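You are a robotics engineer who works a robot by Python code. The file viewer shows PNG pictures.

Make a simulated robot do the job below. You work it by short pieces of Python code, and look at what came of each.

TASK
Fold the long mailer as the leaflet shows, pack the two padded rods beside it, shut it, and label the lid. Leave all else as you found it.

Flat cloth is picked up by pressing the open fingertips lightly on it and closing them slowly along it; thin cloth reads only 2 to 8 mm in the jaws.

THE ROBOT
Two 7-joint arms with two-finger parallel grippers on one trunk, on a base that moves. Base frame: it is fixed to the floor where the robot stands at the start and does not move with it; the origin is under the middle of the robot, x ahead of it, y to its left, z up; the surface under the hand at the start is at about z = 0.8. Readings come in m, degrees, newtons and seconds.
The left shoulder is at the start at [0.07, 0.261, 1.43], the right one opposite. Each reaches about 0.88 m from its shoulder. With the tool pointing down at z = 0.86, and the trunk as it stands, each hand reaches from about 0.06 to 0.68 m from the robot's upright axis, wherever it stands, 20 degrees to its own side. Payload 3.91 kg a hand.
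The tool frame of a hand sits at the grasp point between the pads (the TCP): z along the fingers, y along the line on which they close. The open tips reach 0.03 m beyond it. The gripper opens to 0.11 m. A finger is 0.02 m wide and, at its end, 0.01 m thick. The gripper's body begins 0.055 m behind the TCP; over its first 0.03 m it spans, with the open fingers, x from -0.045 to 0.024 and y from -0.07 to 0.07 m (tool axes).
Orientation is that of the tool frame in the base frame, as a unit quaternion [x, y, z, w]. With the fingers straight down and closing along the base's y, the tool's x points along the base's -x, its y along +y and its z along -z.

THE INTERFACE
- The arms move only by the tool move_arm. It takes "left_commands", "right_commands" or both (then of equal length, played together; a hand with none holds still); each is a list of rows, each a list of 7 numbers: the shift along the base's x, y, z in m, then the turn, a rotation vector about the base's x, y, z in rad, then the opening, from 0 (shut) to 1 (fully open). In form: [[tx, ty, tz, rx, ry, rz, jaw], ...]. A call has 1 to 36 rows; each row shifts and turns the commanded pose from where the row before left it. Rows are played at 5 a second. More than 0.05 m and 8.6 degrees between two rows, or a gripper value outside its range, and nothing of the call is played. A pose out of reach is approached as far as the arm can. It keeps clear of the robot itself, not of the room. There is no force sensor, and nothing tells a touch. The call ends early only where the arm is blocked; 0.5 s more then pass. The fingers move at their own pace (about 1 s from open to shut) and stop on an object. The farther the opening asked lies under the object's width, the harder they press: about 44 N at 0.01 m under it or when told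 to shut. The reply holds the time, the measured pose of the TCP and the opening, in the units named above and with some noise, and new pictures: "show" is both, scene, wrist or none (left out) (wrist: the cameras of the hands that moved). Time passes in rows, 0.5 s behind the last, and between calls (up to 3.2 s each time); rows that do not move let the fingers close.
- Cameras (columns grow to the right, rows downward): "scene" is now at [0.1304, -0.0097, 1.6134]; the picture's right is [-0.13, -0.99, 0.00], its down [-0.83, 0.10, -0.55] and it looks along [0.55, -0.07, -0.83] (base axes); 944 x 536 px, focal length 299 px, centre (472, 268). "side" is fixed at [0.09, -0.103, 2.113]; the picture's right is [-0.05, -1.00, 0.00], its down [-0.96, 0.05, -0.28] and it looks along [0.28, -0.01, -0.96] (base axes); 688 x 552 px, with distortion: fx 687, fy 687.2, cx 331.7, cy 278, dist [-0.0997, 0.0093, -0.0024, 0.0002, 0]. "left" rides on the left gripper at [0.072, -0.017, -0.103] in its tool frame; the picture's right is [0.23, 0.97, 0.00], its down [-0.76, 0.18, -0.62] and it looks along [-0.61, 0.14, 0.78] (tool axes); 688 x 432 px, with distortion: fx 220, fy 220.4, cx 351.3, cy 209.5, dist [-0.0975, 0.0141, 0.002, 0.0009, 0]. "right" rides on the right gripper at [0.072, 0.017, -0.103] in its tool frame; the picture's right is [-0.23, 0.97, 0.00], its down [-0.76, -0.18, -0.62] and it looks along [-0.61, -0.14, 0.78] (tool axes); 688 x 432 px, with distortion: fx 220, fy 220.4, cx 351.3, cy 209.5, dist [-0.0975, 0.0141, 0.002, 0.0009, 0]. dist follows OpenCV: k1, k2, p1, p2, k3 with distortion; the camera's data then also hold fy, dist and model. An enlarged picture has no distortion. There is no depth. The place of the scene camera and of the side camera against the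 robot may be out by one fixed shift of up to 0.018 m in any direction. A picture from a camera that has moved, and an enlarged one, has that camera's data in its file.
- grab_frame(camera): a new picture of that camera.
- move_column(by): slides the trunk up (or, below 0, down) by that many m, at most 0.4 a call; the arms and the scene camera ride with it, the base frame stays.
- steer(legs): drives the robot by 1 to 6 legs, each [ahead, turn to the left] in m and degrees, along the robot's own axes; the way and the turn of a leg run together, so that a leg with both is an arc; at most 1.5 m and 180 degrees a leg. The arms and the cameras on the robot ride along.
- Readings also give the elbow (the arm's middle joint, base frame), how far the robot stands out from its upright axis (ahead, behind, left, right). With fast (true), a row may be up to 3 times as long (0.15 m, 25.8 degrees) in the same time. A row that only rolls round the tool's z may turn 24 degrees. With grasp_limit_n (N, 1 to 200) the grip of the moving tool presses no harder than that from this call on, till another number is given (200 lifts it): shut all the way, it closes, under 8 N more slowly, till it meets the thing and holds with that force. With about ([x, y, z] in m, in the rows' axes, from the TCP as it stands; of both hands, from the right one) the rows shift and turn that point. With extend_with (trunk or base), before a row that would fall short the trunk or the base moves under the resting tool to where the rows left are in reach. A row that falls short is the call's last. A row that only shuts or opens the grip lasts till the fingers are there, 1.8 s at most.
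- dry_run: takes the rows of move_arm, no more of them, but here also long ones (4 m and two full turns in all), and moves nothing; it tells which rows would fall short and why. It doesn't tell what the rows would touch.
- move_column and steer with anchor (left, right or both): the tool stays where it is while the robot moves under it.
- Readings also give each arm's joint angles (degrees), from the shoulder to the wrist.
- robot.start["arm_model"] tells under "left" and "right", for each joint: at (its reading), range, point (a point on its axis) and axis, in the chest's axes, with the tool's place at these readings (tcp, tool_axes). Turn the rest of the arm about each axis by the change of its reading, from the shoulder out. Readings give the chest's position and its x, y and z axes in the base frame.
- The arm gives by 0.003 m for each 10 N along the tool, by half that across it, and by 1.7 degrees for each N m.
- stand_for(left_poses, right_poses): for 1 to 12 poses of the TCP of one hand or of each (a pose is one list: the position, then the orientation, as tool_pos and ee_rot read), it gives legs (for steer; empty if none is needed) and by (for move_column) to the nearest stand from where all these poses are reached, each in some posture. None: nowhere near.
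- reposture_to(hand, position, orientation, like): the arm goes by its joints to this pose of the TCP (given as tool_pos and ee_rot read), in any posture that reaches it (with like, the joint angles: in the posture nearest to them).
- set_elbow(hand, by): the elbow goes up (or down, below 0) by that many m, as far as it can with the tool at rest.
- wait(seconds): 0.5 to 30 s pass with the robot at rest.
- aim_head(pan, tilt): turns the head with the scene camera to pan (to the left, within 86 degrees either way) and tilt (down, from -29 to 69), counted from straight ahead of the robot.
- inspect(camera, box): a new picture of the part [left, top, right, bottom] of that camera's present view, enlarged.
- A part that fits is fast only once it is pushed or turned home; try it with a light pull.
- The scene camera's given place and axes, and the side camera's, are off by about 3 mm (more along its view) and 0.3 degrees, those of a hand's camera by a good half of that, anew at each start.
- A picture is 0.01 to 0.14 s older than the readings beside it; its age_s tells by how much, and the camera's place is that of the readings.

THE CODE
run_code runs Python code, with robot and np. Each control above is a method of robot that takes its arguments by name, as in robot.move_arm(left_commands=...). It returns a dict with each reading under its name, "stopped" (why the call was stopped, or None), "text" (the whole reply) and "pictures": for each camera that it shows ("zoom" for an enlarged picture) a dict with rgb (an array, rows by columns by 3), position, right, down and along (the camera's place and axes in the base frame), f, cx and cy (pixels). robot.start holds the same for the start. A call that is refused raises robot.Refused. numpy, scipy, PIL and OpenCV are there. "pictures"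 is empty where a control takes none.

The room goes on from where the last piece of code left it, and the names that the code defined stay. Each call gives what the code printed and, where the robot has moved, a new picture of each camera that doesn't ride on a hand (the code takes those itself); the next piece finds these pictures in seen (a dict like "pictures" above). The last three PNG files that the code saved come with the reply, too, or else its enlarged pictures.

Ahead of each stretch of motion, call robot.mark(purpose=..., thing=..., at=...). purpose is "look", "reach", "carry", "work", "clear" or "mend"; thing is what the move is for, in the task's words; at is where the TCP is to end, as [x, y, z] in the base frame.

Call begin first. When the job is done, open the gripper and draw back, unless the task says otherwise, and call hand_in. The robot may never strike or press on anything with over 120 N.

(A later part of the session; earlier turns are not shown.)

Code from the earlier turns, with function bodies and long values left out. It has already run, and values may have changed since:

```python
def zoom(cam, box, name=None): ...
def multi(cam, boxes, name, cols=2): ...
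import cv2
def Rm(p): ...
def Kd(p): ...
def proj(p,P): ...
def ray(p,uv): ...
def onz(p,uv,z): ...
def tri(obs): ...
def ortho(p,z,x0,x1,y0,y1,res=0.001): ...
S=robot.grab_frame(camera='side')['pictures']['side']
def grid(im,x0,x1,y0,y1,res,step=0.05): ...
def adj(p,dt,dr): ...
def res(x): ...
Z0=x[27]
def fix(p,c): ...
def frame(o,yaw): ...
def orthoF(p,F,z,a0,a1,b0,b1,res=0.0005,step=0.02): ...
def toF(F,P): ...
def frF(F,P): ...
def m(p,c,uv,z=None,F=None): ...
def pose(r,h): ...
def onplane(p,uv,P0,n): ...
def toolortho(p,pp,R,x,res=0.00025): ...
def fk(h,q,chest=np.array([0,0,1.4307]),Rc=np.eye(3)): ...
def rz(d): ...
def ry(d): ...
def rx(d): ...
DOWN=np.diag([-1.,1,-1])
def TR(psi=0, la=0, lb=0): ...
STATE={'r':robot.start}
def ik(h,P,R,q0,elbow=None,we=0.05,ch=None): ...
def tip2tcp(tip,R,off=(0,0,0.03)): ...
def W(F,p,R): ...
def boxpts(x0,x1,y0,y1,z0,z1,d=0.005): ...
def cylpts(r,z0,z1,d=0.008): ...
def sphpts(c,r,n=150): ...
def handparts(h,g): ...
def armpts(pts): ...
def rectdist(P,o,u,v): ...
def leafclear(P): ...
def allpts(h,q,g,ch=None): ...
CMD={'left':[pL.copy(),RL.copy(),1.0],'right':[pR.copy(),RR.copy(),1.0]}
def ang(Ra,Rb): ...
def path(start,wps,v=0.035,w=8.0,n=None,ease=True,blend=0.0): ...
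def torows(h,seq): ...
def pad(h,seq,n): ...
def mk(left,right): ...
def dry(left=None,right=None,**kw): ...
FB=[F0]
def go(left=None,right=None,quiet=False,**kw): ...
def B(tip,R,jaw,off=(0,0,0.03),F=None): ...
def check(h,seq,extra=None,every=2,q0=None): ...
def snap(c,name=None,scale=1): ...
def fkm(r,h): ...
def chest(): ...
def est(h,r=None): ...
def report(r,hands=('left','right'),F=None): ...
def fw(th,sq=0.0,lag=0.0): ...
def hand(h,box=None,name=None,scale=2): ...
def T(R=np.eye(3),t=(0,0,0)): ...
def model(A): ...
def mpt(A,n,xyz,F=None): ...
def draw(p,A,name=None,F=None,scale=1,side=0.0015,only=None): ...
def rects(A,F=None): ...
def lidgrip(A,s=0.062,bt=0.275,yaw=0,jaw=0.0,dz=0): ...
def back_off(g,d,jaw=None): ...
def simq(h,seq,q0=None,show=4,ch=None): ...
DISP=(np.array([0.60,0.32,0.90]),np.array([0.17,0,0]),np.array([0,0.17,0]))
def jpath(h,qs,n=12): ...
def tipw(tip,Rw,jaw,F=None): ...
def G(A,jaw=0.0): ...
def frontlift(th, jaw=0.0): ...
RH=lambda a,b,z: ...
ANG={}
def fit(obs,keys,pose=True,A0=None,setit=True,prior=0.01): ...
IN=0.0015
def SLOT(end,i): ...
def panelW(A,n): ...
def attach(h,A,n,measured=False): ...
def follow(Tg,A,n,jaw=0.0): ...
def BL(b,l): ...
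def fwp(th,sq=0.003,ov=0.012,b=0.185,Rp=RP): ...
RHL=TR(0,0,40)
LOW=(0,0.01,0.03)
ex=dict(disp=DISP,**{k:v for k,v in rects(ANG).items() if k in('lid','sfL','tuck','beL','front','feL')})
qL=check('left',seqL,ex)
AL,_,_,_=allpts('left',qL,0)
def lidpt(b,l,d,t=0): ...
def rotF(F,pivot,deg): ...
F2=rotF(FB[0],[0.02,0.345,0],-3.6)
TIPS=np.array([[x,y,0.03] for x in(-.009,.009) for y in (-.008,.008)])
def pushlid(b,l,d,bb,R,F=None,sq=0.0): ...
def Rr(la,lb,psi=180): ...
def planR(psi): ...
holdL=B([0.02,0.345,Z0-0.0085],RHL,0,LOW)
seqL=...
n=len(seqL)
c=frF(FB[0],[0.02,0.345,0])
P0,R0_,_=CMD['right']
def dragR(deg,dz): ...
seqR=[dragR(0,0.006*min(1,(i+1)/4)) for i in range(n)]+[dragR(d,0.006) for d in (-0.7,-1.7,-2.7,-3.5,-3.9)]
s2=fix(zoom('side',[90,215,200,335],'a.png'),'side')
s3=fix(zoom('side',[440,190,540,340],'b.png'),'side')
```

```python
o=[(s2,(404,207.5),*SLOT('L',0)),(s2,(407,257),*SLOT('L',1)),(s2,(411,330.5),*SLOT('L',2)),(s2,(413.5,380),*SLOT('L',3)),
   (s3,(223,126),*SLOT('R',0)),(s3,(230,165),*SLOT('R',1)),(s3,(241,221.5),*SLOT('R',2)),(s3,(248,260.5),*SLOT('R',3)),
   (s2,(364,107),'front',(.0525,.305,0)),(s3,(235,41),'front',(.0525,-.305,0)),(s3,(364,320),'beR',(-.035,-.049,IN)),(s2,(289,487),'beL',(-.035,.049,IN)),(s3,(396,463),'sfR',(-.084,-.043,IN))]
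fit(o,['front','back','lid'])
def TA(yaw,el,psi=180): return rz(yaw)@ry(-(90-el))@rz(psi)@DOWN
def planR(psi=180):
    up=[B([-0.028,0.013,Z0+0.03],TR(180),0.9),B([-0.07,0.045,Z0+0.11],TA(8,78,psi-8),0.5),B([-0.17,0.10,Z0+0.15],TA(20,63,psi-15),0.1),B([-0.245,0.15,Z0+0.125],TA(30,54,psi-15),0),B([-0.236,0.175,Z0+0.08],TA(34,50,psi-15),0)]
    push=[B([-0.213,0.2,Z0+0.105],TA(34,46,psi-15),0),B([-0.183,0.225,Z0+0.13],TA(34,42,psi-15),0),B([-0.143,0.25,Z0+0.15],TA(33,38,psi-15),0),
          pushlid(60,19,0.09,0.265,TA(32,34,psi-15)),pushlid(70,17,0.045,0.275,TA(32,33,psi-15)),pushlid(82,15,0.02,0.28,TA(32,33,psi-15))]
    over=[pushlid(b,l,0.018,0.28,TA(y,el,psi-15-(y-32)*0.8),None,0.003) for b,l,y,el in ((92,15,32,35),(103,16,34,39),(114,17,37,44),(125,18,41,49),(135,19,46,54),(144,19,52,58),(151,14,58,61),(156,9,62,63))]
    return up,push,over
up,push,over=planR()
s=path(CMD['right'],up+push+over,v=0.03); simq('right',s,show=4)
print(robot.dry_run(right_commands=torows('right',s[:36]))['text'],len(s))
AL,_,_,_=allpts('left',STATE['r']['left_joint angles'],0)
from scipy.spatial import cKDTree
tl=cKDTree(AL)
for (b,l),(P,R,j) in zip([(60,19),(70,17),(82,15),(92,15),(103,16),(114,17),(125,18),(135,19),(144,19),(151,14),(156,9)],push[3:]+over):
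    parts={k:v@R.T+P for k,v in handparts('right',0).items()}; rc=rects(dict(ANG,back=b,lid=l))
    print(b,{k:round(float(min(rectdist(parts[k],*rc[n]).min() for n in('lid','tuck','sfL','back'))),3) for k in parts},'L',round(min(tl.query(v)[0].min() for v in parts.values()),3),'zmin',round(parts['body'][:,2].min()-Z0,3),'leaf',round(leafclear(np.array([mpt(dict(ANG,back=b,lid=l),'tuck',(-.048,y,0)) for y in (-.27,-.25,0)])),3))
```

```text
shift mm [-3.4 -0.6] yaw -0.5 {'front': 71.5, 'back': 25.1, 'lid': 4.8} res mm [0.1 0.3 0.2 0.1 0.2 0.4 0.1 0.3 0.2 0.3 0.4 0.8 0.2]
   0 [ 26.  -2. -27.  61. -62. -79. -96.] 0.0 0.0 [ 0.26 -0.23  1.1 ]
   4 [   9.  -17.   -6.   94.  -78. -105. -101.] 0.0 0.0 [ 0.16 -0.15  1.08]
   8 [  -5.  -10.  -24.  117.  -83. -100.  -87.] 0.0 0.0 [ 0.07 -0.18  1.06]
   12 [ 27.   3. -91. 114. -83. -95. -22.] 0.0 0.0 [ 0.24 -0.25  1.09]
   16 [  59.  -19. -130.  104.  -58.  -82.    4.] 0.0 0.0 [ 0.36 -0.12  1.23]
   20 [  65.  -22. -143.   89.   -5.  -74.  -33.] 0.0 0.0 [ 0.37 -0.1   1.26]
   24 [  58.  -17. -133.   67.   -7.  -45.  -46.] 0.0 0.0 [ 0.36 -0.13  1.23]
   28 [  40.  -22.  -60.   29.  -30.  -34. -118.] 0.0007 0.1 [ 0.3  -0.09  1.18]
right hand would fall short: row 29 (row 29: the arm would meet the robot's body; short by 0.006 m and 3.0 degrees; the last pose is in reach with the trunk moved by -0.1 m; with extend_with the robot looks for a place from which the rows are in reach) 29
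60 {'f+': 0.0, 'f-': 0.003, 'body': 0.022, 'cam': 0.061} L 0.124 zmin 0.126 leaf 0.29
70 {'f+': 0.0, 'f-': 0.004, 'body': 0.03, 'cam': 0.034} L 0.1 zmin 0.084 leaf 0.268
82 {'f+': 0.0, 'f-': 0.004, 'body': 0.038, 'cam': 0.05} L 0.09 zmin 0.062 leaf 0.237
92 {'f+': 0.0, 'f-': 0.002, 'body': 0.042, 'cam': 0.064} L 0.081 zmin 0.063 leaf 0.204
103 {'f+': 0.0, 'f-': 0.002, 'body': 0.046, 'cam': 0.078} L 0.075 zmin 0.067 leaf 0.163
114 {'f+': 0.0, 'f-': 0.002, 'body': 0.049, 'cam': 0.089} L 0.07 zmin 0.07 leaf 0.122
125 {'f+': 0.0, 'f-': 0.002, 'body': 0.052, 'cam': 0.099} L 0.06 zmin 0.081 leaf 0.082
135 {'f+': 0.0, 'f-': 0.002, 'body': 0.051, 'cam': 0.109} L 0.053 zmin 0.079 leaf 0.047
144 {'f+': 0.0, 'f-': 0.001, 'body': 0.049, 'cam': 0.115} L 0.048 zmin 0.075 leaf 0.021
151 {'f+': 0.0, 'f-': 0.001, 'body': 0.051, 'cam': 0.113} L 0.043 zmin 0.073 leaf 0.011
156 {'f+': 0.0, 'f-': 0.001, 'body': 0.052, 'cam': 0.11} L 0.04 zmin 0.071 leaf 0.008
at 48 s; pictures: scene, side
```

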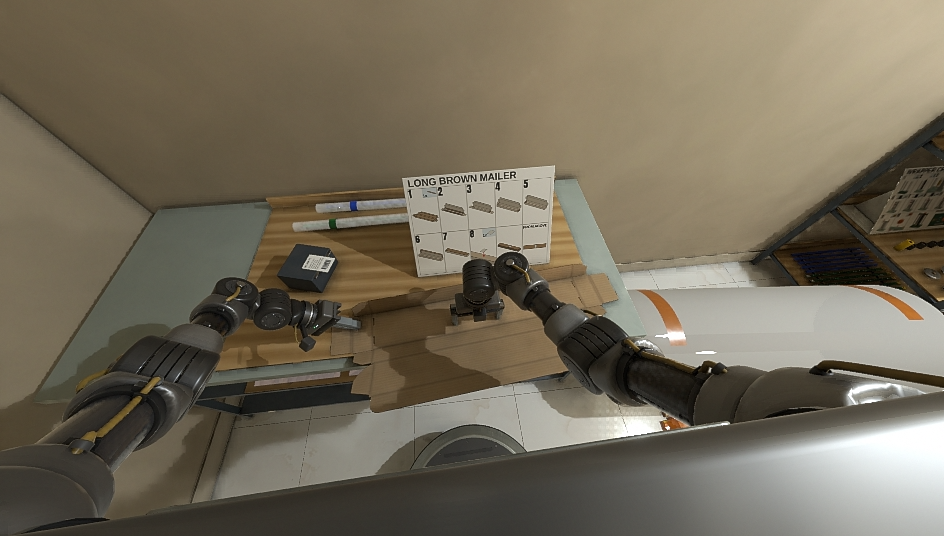

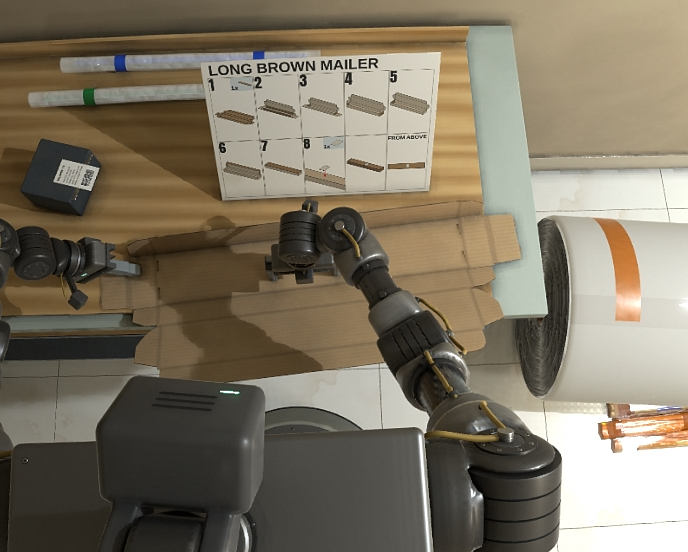

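```python
seqR=path(CMD['right'],up,v=0.032,blend=0.7)
seqL=[(CMD['left'][0]+[0,0,-0.0033],CMD['left'][1],0)]
robot.mark(purpose='reach',thing='back wall of the mailer',at=[float(x) for x in seqR[-1][0]])
ex={k:v for k,v in rects(ANG).items() if k in('lid','tuck','back','front')}
check('right',seqR,ex)
r=go(seqL,seqR)
seqR=path(CMD['right'],push+over[:2],v=0.02,blend=0.4)
robot.mark(purpose='work',thing='back wall of the mailer',at=[float(x) for x in seqR[-1][0]])
if not r['stopped']: r=go(None,seqR)
s3=fix(zoom('side',[440,170,540,300],'b.png'),'side'); Lp=hand('left',None,'c.png')
```

```text
right end q [  54.  -16. -134.  106.  -59.  -81.    6.] elbow [ 0.348 -0.136  1.204]
  f+-tuck 0.000@13; f--tuck 0.001@13; f+-z 0.007@0; f--z 0.007@0; f+-back 0.015@0; f--back 0.019@0
left tip [0.0242 0.3417 0.8127] fk-cmd [3.7 3.8 7. ] read-cmd [0.8 3.3 9.8] rot [-0.8 -0.3 -0.3] w 0.0 q [36.0, 26.2, -33.3, 30.9, -71.1, -1.5, 67.6] elb [0.2926, 0.4113, 1.1697]
right tip [-0.242   0.1743  0.8899] fk-cmd [-5.7 -0.7 -0.6] read-cmd [-8.8 -1.7 -0.3] rot [-0.1  0.6  0. ] w 0.0 q [53.3, -14.1, -133.4, 106.3, -56.4, -82.2, 1.1] elb [0.3455, -0.1433, 1.1987]
t 51.7 chest [-0.0068, -0.0019, 1.4296] stopped None
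left tip [0.0251 0.3408 0.814 ] fk-cmd [4.5 3.  8.3] read-cmd [1.4 3.5 9.7] rot [-1.1 -0.4 -0.2] w 0.0 q [36.0, 26.2, -33.1, 31.0, -71.2, -1.4, 67.7] elb [0.2926, 0.4113, 1.1697]
right tip [-0.0419  0.2883  0.8714] fk-cmd [-1.7  2.   0.4] read-cmd [-4.1  0.9  1.7] rot [0.2 0.2 0.1] w 0.0 q [45.7, -10.0, -119.4, 68.7, 12.4, -50.5, -80.7] elb [0.3242, -0.1695, 1.161]
t 56.7 chest [-0.0044, -0.0008, 1.4297] stopped None
at 57 s; pictures: scene, side, b.png, c.png
```

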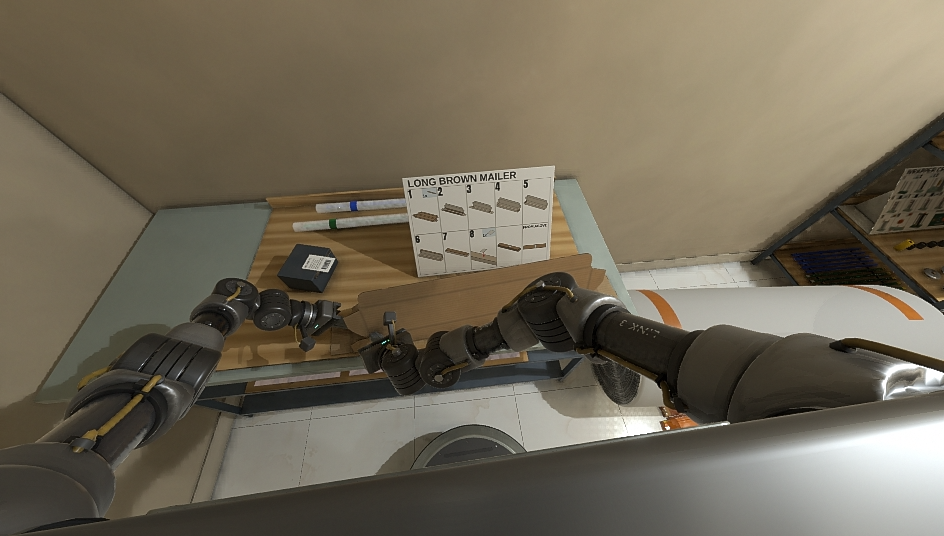

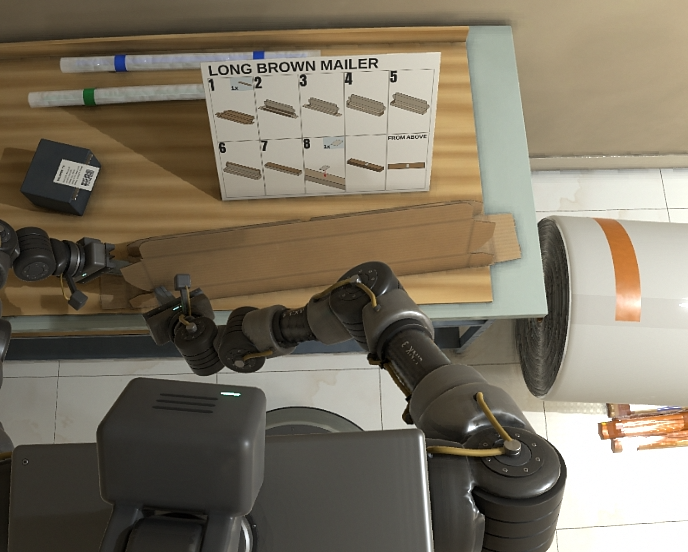

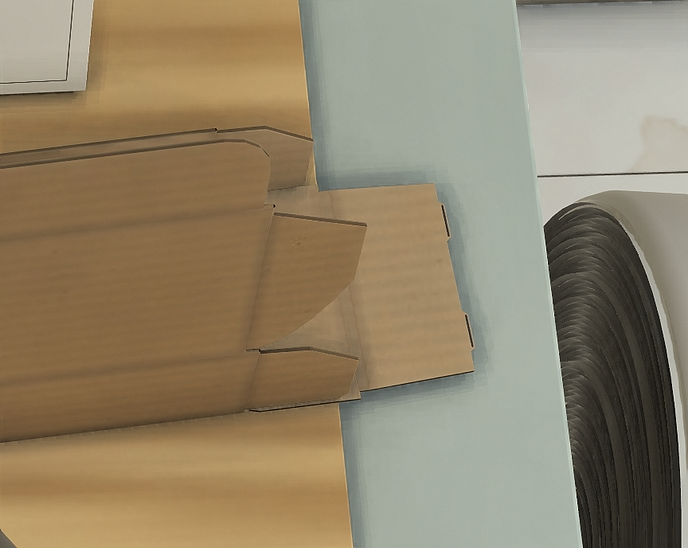

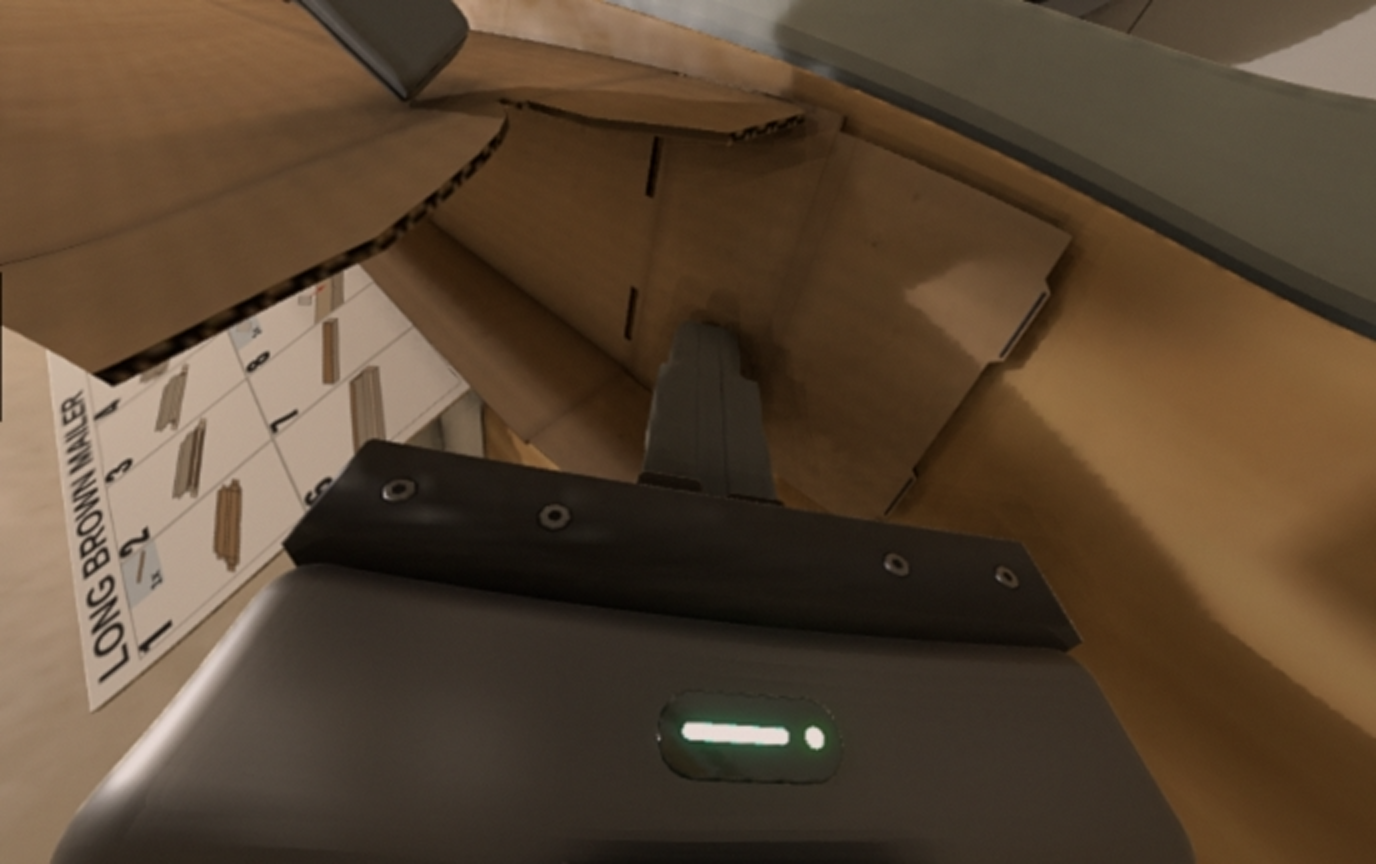

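```python
o=[(s3,(434,184),'iwR',(.0475,-.0495,IN)),(s3,(473,371),'iwR',(-.0475,-.0495,IN)),(Lp,(660/2,138/2),*SLOT('L',3))][:2]+[(Lp,(650/2,196/2),*SLOT('L',2)),(Lp,(627/2,338/2),*SLOT('L',0)),(Lp,(634/2,288/2),*SLOT('L',1)),
   (s3,(358,359),'beR',(-.035,-.049,0)),(s3,(310,348),'beR',(-.0495,-.025,0)),(s3,(367,224),'sfR',(-.084,-.043,0)),(s3,(274,213),'sfR',(-.101,0,0)),(Lp,(803/2,120/2),'beL',(-.035,.049,0)),(Lp,(732/2,137/2),'beL',(-.0495,.025,0)),(Lp,(108/2,378/2),'sfL',(-.084,.043,0)),(s3,(240,141),'tuck',(-.048,-.27,0))]
A,Fx=fit(o,['back','lid','tuck','beL','beR','sfL'],A0=dict(ANG,back=100,lid=16))
over2=[pushlid(b,l,0.018,bb,TA(y,el,165-(y-32)*0.8),None,0.004) for b,l,y,el,bb in ((112,17,37,43,.28),(122,18,40,46,.278),(132,19,43,49,.277),(140,19,46,52,.276),(146,18,48,54,.275),(150,15,50,55,.275),(153,12,50,56,.275))]
dry(None,over2)
for b,l in ((140,19),(146,18),(150,15)): print(round(leafclear(np.array([mpt(dict(ANG,back=b,lid=l),'tuck',(-.048,y,0)) for y in (-.27,-.25,0)])),3))
```

```text
shift mm [-0.1  3.1] yaw 0.14 {'back': 106.0, 'lid': 1.1, 'tuck': -0.2, 'beL': -2.7, 'beR': -1.6, 'sfL': 2.4} res mm [ 2.   1.3  3.4  3.6  4.   2.2  1.6  3.   2.8 10.2 24.6  0.8  9.8]
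right n 7 max step 0.0258 4.7
every row is in reach
0.032
0.017
0.012
at 57 s; pictures: scene, side
```

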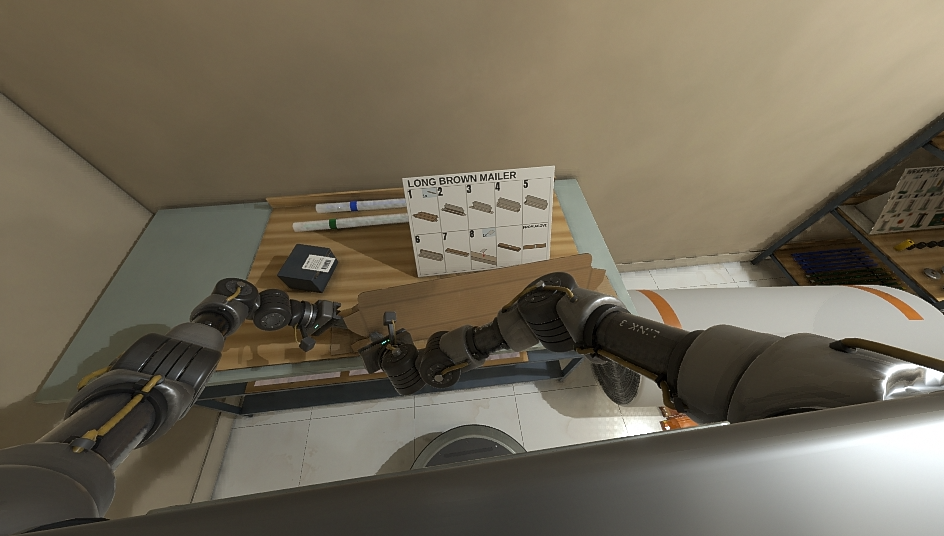

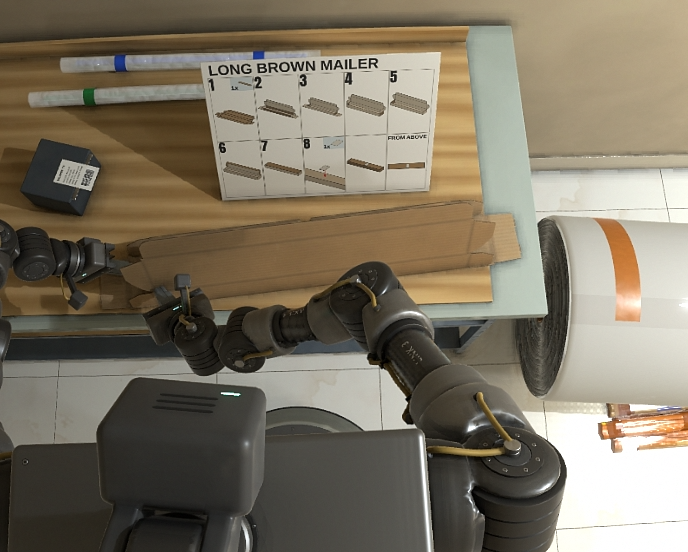

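```python
o=[(s3,(434,184),'iwR',(.0475,-.0495,IN)),(s3,(473,371),'iwR',(-.0475,-.0495,IN)),(Lp,(650/2,196/2),*SLOT('L',2)),(Lp,(627/2,338/2),*SLOT('L',0)),(Lp,(634/2,288/2),*SLOT('L',1)),
   (s3,(358,359),'beR',(-.035,-.049,0)),(s3,(310,348),'beR',(-.0495,-.025,0)),(s3,(367,224),'sfR',(-.084,-.043,0)),(s3,(274,213),'sfR',(-.101,0,0)),(Lp,(803/2,120/2),'beL',(-.008,.049,0)),(Lp,(732/2,137/2),'beL',(-.035,.049,0)),(Lp,(108/2,378/2),'sfL',(-.084,.043,0))]
A,Fx=fit(o,['back','lid','sfL'],A0=dict(ANG,back=100,lid=8,tuck=0,beL=0,beR=0))
draw(Lp,ANG,'a.png',scale=2);
P,R=est('right'); M=np.linalg.inv(panelW(ANG,'lid')); print((M[:3,:3]@(TIPS@R.T+P).T).T+M[:3,3])
```

```text
shift mm [ 1.5 -3. ] yaw -0.15 {'back': 103.9, 'lid': 4.4, 'sfL': 1.4} res mm [0.9 1.4 0.8 1.3 1.5 0.6 1.3 0.5 0.4 1.  0.9 0.4]
[[-0.0017  0.2944 -0.0133]
 [-0.0002  0.2801 -0.0063]
 [-0.0181  0.2962 -0.0062]
 [-0.0166  0.2819  0.0008]]
at 57 s; pictures: a.png
```

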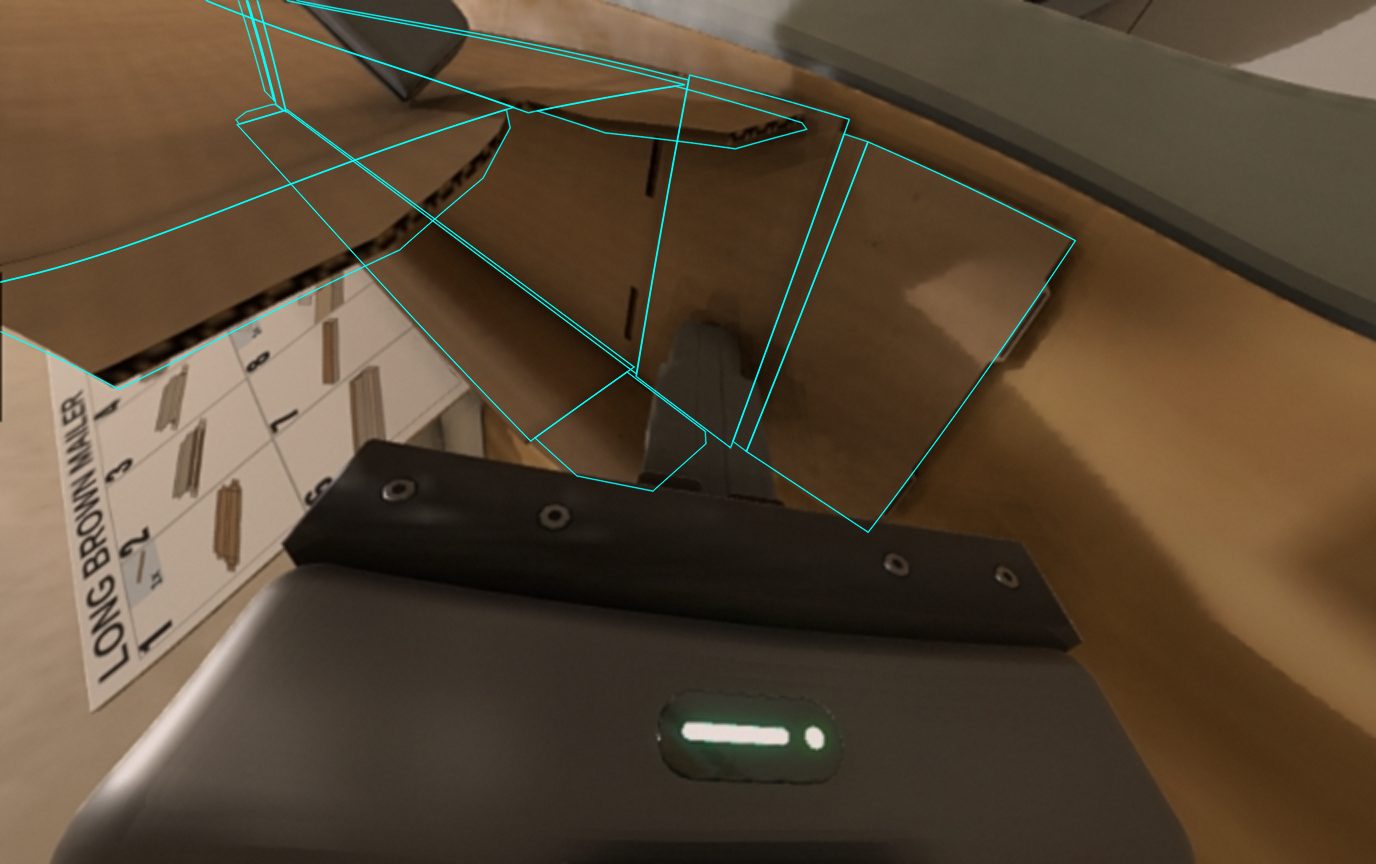

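```python
over2=[pushlid(b,5,0.017,bb,TA(y,el,165-(y-32)*0.8),None,sq) for b,y,el,bb,sq in ((112,37,43,.281,.004),(122,40,46,.279,.0045),(132,43,49,.278,.005),(140,46,52,.277,.005),(146,48,54,.276,.0055),(150,50,55,.276,.0055))]
for b,l in ((140,5),(146,5),(150,5),(153,5)): print(round(leafclear(np.array([mpt(dict(ANG,back=b,lid=l),'tuck',(-.048,y,0)) for y in (-.27,-.25,0)])),3))
dry(None,over2)
robot.mark(purpose='work',thing='back wall of the mailer',at=[float(x) for x in over2[-1][0]])
r=go(None,over2)
s3=fix(zoom('side',[420,150,540,300],'b.png'),'side'); Lp=hand('left',None,'c.png')
```

```text
0.062
0.043
0.031
0.023
right n 6 max step 0.0205 4.6
every row is in reach
left tip [0.026  0.3416 0.8122] fk-cmd [6.6 3.9 6.5] read-cmd [3.3 1.3 9.3] rot [-0.9 -0.9  0.3] w 0.0 q [35.8, 26.2, -33.0, 31.1, -70.4, -1.4, 67.6] elb [0.2949, 0.413, 1.1617]
right tip [0.0081 0.2847 0.8476] fk-cmd [-5.6 -0.5  1.7] read-cmd [-10.   -0.9   4.8] rot [-0.   0.9  0.5] w 0.0 q [48.6, -13.5, -99.1, 49.1, -23.7, -26.1, -76.0] elb [0.3372, -0.1374, 1.1886]
t 58.3 chest [-0.0066, -0.003, 1.4302] stopped None
at 59 s; pictures: scene, side, b.png, c.png
```

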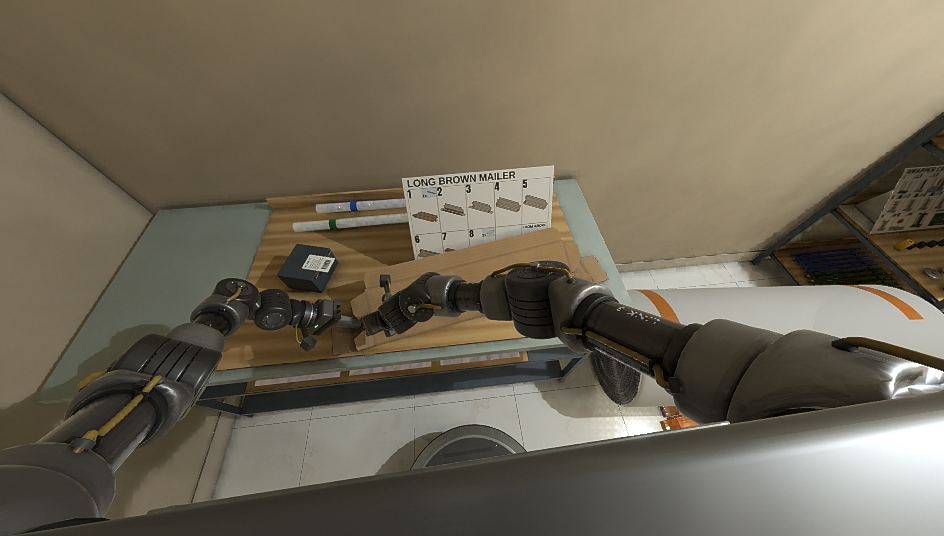

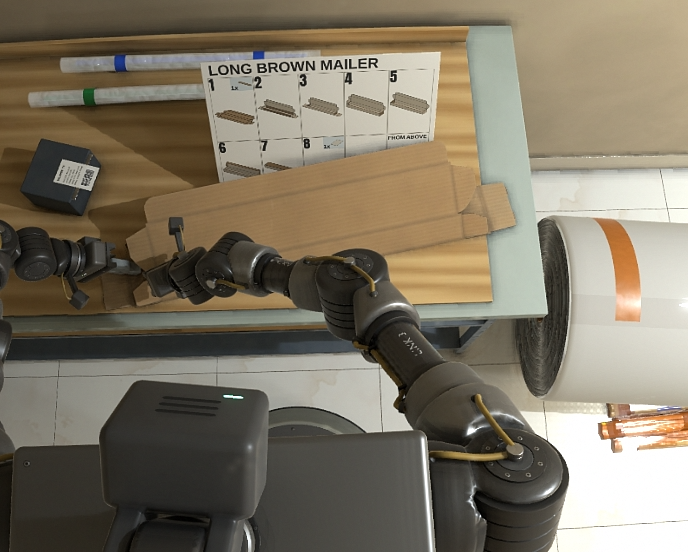

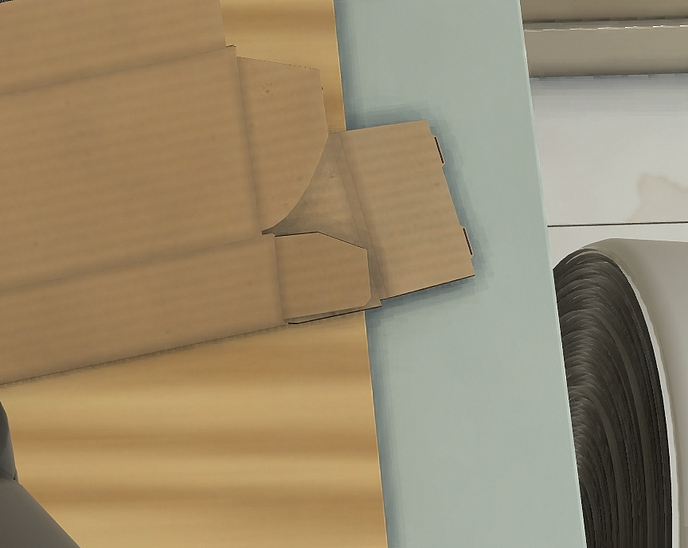

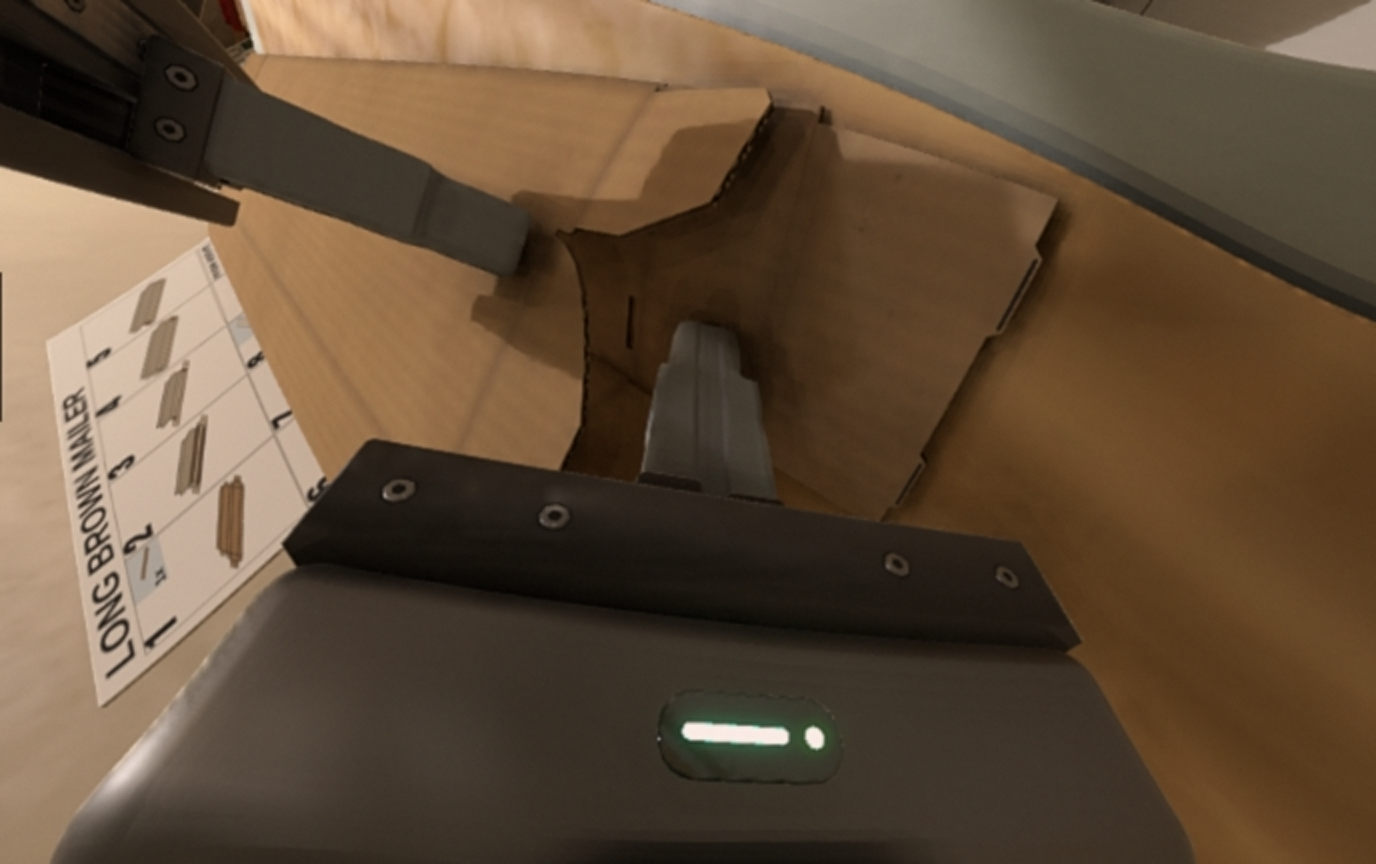

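```python
s4=fix(zoom('side',[380,40,480,190],'a.png'),'side')
Sn=snap('side'); 
d=np.abs(Sn['rgb'].astype(int)-S['rgb'].astype(int)).sum(2)[40:140,195:450]
print('leaflet shift px',cv2.phaseCorrelate(np.float32(S['rgb'][55:130,205:400].mean(2)),np.float32(Sn['rgb'][55:130,205:400].mean(2))))
o=[(s3,(428,121),'iwR',(.0475,-.0495,IN)),(s3,(473,275),'iwR',(-.0475,-.0495,IN)),(Lp,(629/2,347/2),*SLOT('L',0)),(Lp,(631/2,296/2),*SLOT('L',1)),(Lp,(1056/2,199/2),'iwL',(-.0475,.0495,IN)),(Lp,(821/2,108/2),'owL',(-.0543,.053,IN)),
   (s3,(366,249),'beR',(-.035,-.049,-IN)),(s3,(318,232),'beR',(-.0495,-.025,-IN)),(s3,(320,69),'sfR',(-.084,-.043,-IN)),(s3,(237,57),'sfR',(-.101,0,-IN)),(Lp,(713/2,200/2),'beL',(-.035,.049,-IN)),(Lp,(622/2,235/2),'beL',(-.0495,.025,-IN))]
A,Fx=fit(o,['back','lid','beL','beR'],A0=dict(ANG,back=145,lid=5,sfL=0),prior=0.1)
print('leaf',round(leafclear(np.array([mpt(ANG,'tuck',(-.048,y,0)) for y in (-.27,-.25,-.24,0)])),3))
draw(Sn,ANG,'b.png',scale=2);
```

```text
leaflet shift px ((-0.10510590698240208, 0.2215337632471801), 0.9653242209116618)
shift mm [32.8 -1.3] yaw 4.95 {'back': 143.5, 'lid': 2.6, 'beL': -9.5, 'beR': -3.1} res mm [0.2 1.5 0.3 1.1 1.  0.7 0.7 0.6 0.3 1.8 0.3 0.1]
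leaf 0.008
at 60 s; pictures: a.png, b.png
```

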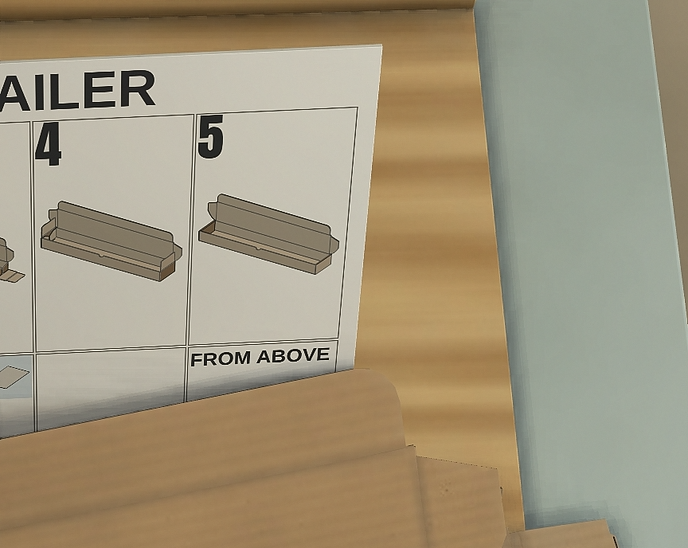

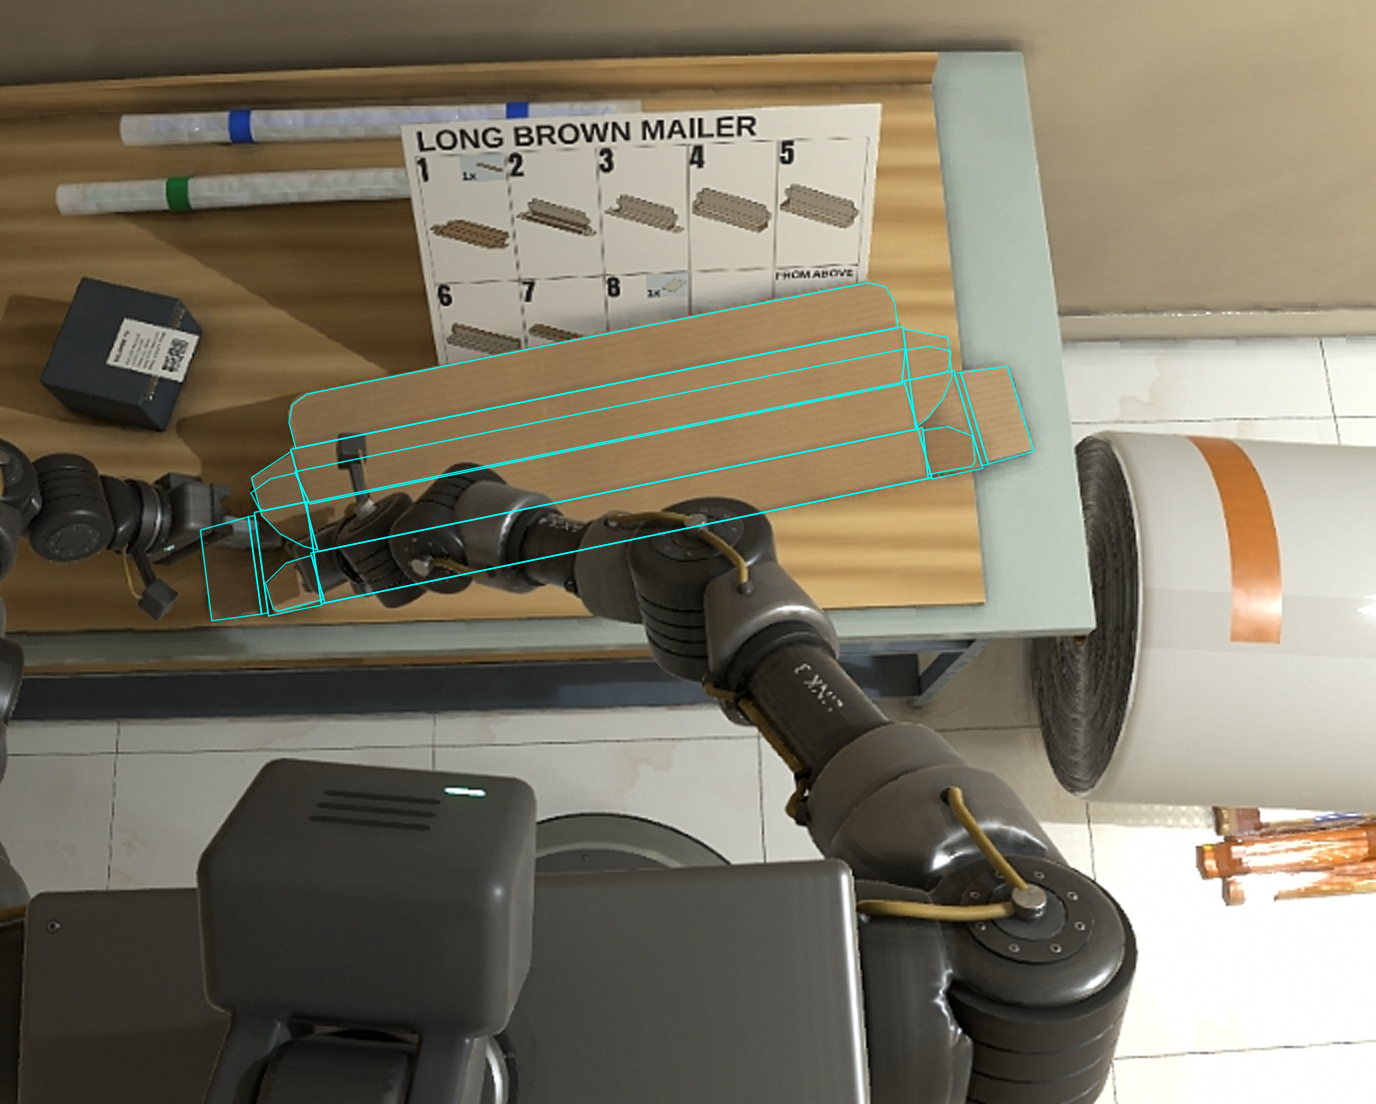

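```python
ANG.update(beL=0,beR=0,lid=4)
rel=[pushlid(b,4,0.017,0.279,TA(y-5,el,165-(y-32)*0.8),None,sq) for b,y,el,sq in ((138,48,54,.002),(128,45,51,.001),(116,42,47,0),(104,39,44,0),(92,36,41,0),(80,34,39,0),(68,32,38,0),(58,30,38,-0.004))]
dry(None,rel)
robot.mark(purpose='clear',thing='back wall of the mailer',at=[float(x) for x in rel[-1][0]])
r=go(None,rel)
s3=fix(zoom('side',[420,150,540,300],'b.png'),'side'); Lp=hand('left',None,'c.png')
```

```text
right n 8 max step 0.0181 4.5
every row is in reach
left tip [0.0211 0.3411 0.8139] fk-cmd [5.4 2.3 8.1] read-cmd [4.  1.2 9.1] rot [-1.2 -0.4  0. ] w 0.0 q [35.9, 26.2, -33.0, 31.1, -71.0, -1.3, 67.7] elb [0.293, 0.4122, 1.1653]
right tip [-0.0985  0.2899  0.8603] fk-cmd [ 3.5  3.8 -0.8] read-cmd [ 1.8  4.8 -0.3] rot [-0.1  0.1  0. ] w 0.0 q [43.7, -11.7, -128.4, 71.8, 22.3, -59.8, -82.5] elb [0.3095, -0.1601, 1.1524]
t 62.8 chest [-0.0025, -0.0014, 1.4306] stopped None
at 63 s; pictures: scene, side, b.png, c.png
```

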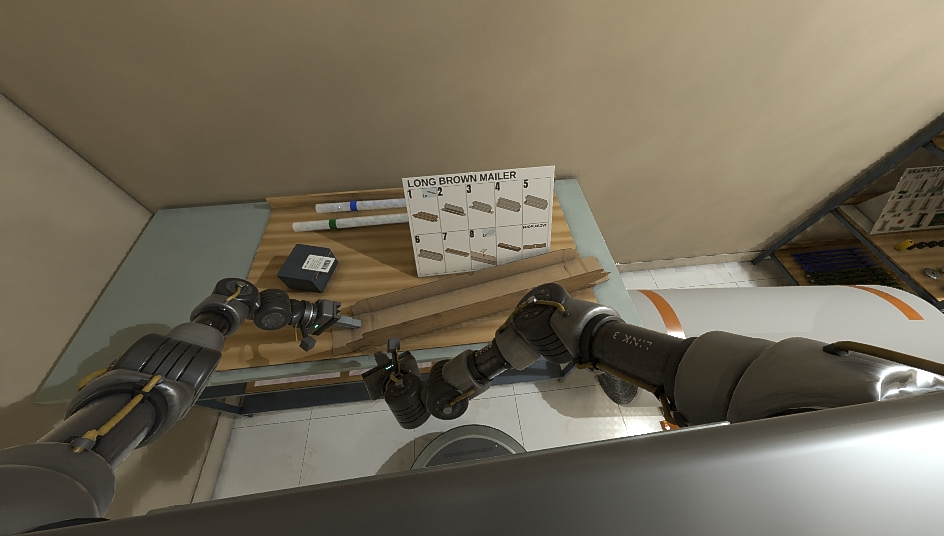

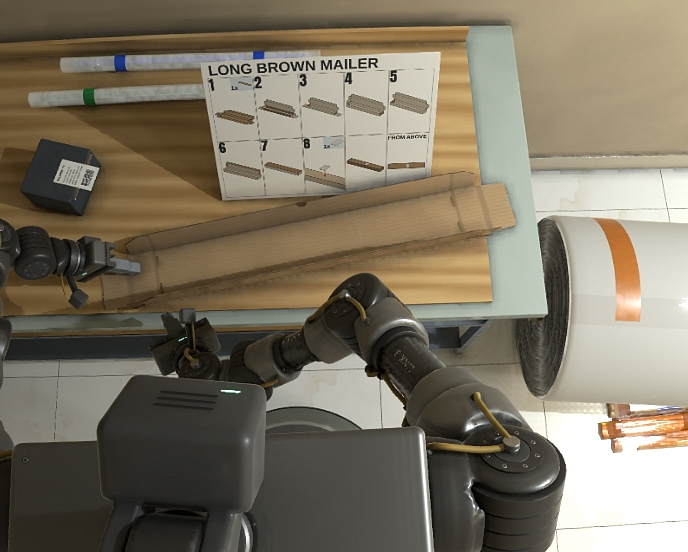

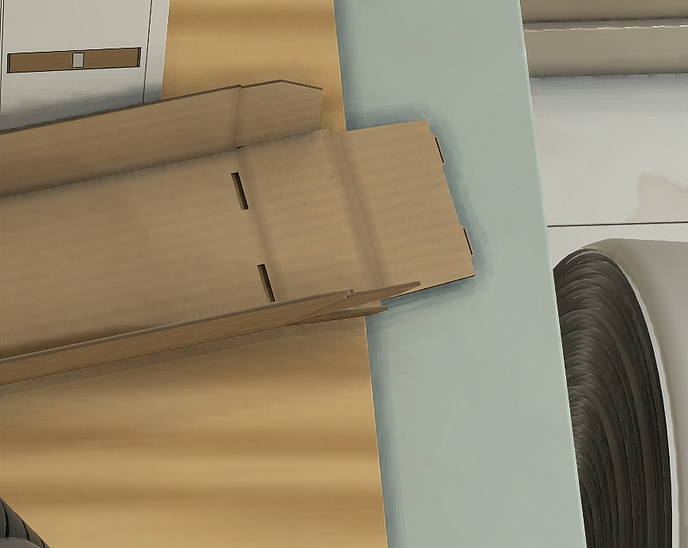

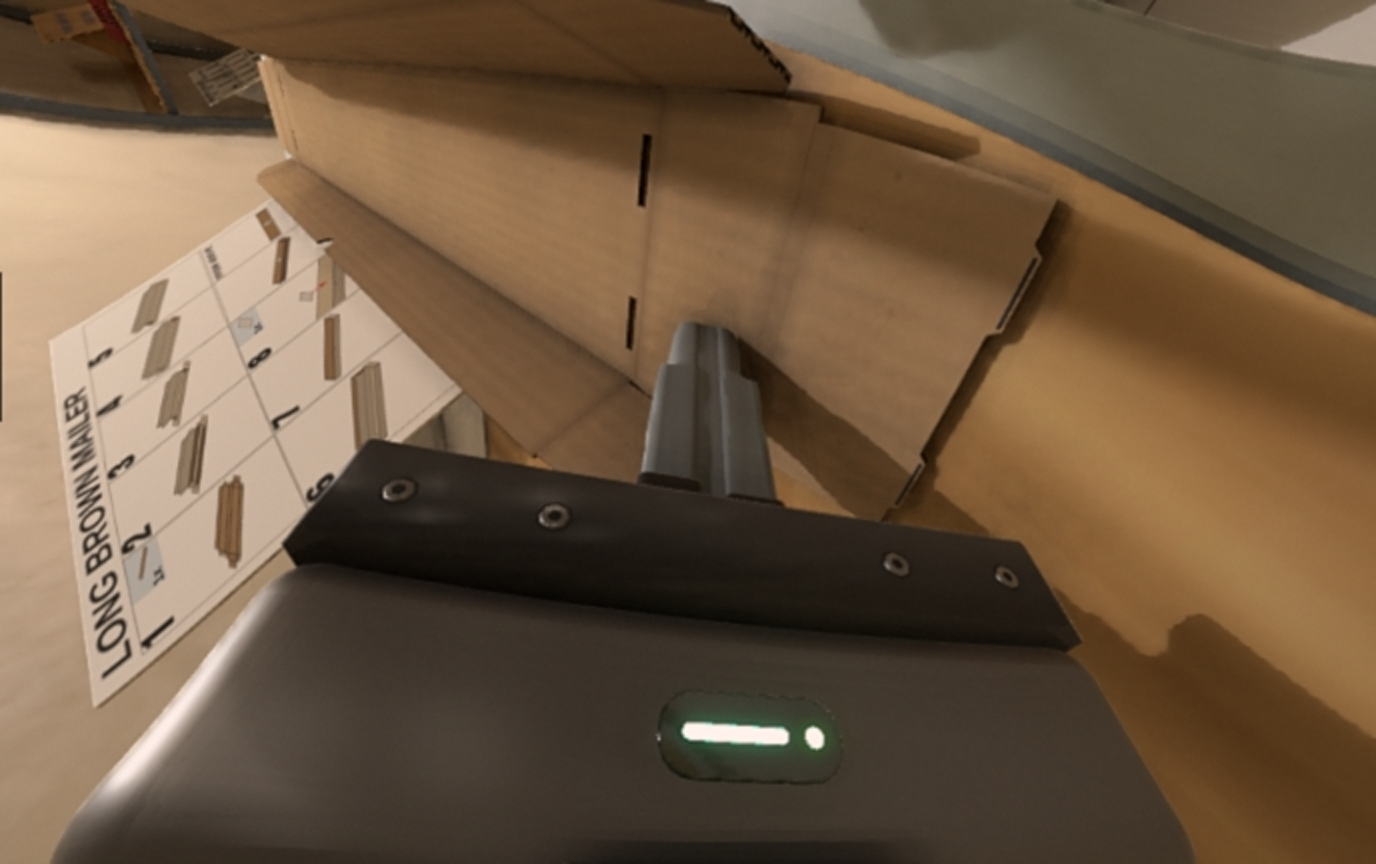

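```python
s2=fix(zoom('side',[90,215,200,335],'a.png'),'side')
o=[(s3,(235,173),*SLOT('R',0)),(s3,(244.5,209),*SLOT('R',1)),(s3,(261,264.5),*SLOT('R',2)),(s3,(271,301),*SLOT('R',3)),(Lp,(629/2,348/2),*SLOT('L',0)),(Lp,(632/2,298/2),*SLOT('L',1)),(Lp,(641/2,206/2),*SLOT('L',2)),(Lp,(647/2,135/2),*SLOT('L',3)),
   (s3,(241,86),'front',(.0525,-.305,0)),(s3,(322,90),'feR',(.035,-.049,0)),(s3,(387,308),'beR',(-.035,-.049,0)),(s3,(420,283),'sfR',(-.084,-.043,0)),(Lp,(790/2,78/2),'beL',(-.008,.049,0)),(Lp,(729/2,9/2),'beL',(-.035,.049,0)),(s3,(349,290),'tuck',(-.041,-.286,0))]
A,Fx=fit(o,['front','back','lid','beL','tuck'],A0=dict(ANG,back=73,lid=4))
print(FB[0][0],np.degrees(np.arctan2(FB[0][1][1,0],FB[0][1][0,0])))
def wallgrip(b,la,depth=0.036,psi=90,lb=0,jaw=0.0,F=None,dz=0):
    # tips on the front wall, whose angle is 90-la
    rr=0.0525-depth; t=np.radians(90-la)
    R=ry(la)@rx(-lb)@rz(psi)@DOWN
    return B([0.053+rr*np.cos(t),b,Z0-0.0015+rr*np.sin(t)+dz],R,jaw,F=F)
for b,la,lb in ((0,5,0),(-0.03,5,-10),(0.0,3,-15),(-0.05,3,-10)):
    P,R,j=wallgrip(b,la,lb=lb); q,e,er,pts=ik('right',P,R,[45,-4,-30,30,-40,-60,-30]); A_,_,_,_=allpts('right',q,0.04)
    print(b,la,lb,q.round(0),round(e,4),round(er,1),pts[3].round(3),'leaf',round(leafclear(A_),3),'tuck',round(rectdist(A_,*rects(ANG)['tuck']).min(),3))
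```

```text
shift mm [ 0.6 -0.5] yaw -0.0 {'front': 70.7, 'back': 70.0, 'lid': 9.4, 'beL': -4.2, 'tuck': -4.7} res mm [0.2 0.4 0.1 0.5 0.5 0.8 0.3 0.4 0.5 1.  1.1 0.2 0.8 1.  1.9]
[ 0.5387 -0.0753  0.    ] 9.334092420060008
0 5 0 [ 50. -16. -12.  10.  -0. -66. -80.] 0.0016 0.4 [ 0.366 -0.153  1.219] leaf 0.02 tuck 0.069
-0.03 5 -10 [ 50.  -9.  -3.  12. -17. -66. -75.] 0.0 0.0 [ 0.375 -0.201  1.213] leaf 0.014 tuck 0.068
0.0 3 -15 [ 49.  -9.  -3.  12. -26. -62. -67.] 0.0 0.0 [ 0.371 -0.201  1.207] leaf 0.019 tuck 0.062
-0.05 3 -10 [ 50.  -5. -10.  13. -32. -62. -61.] 0.0 0.0 [ 0.376 -0.223  1.21 ] leaf 0.012 tuck 0.068
at 63 s; pictures: a.png
```

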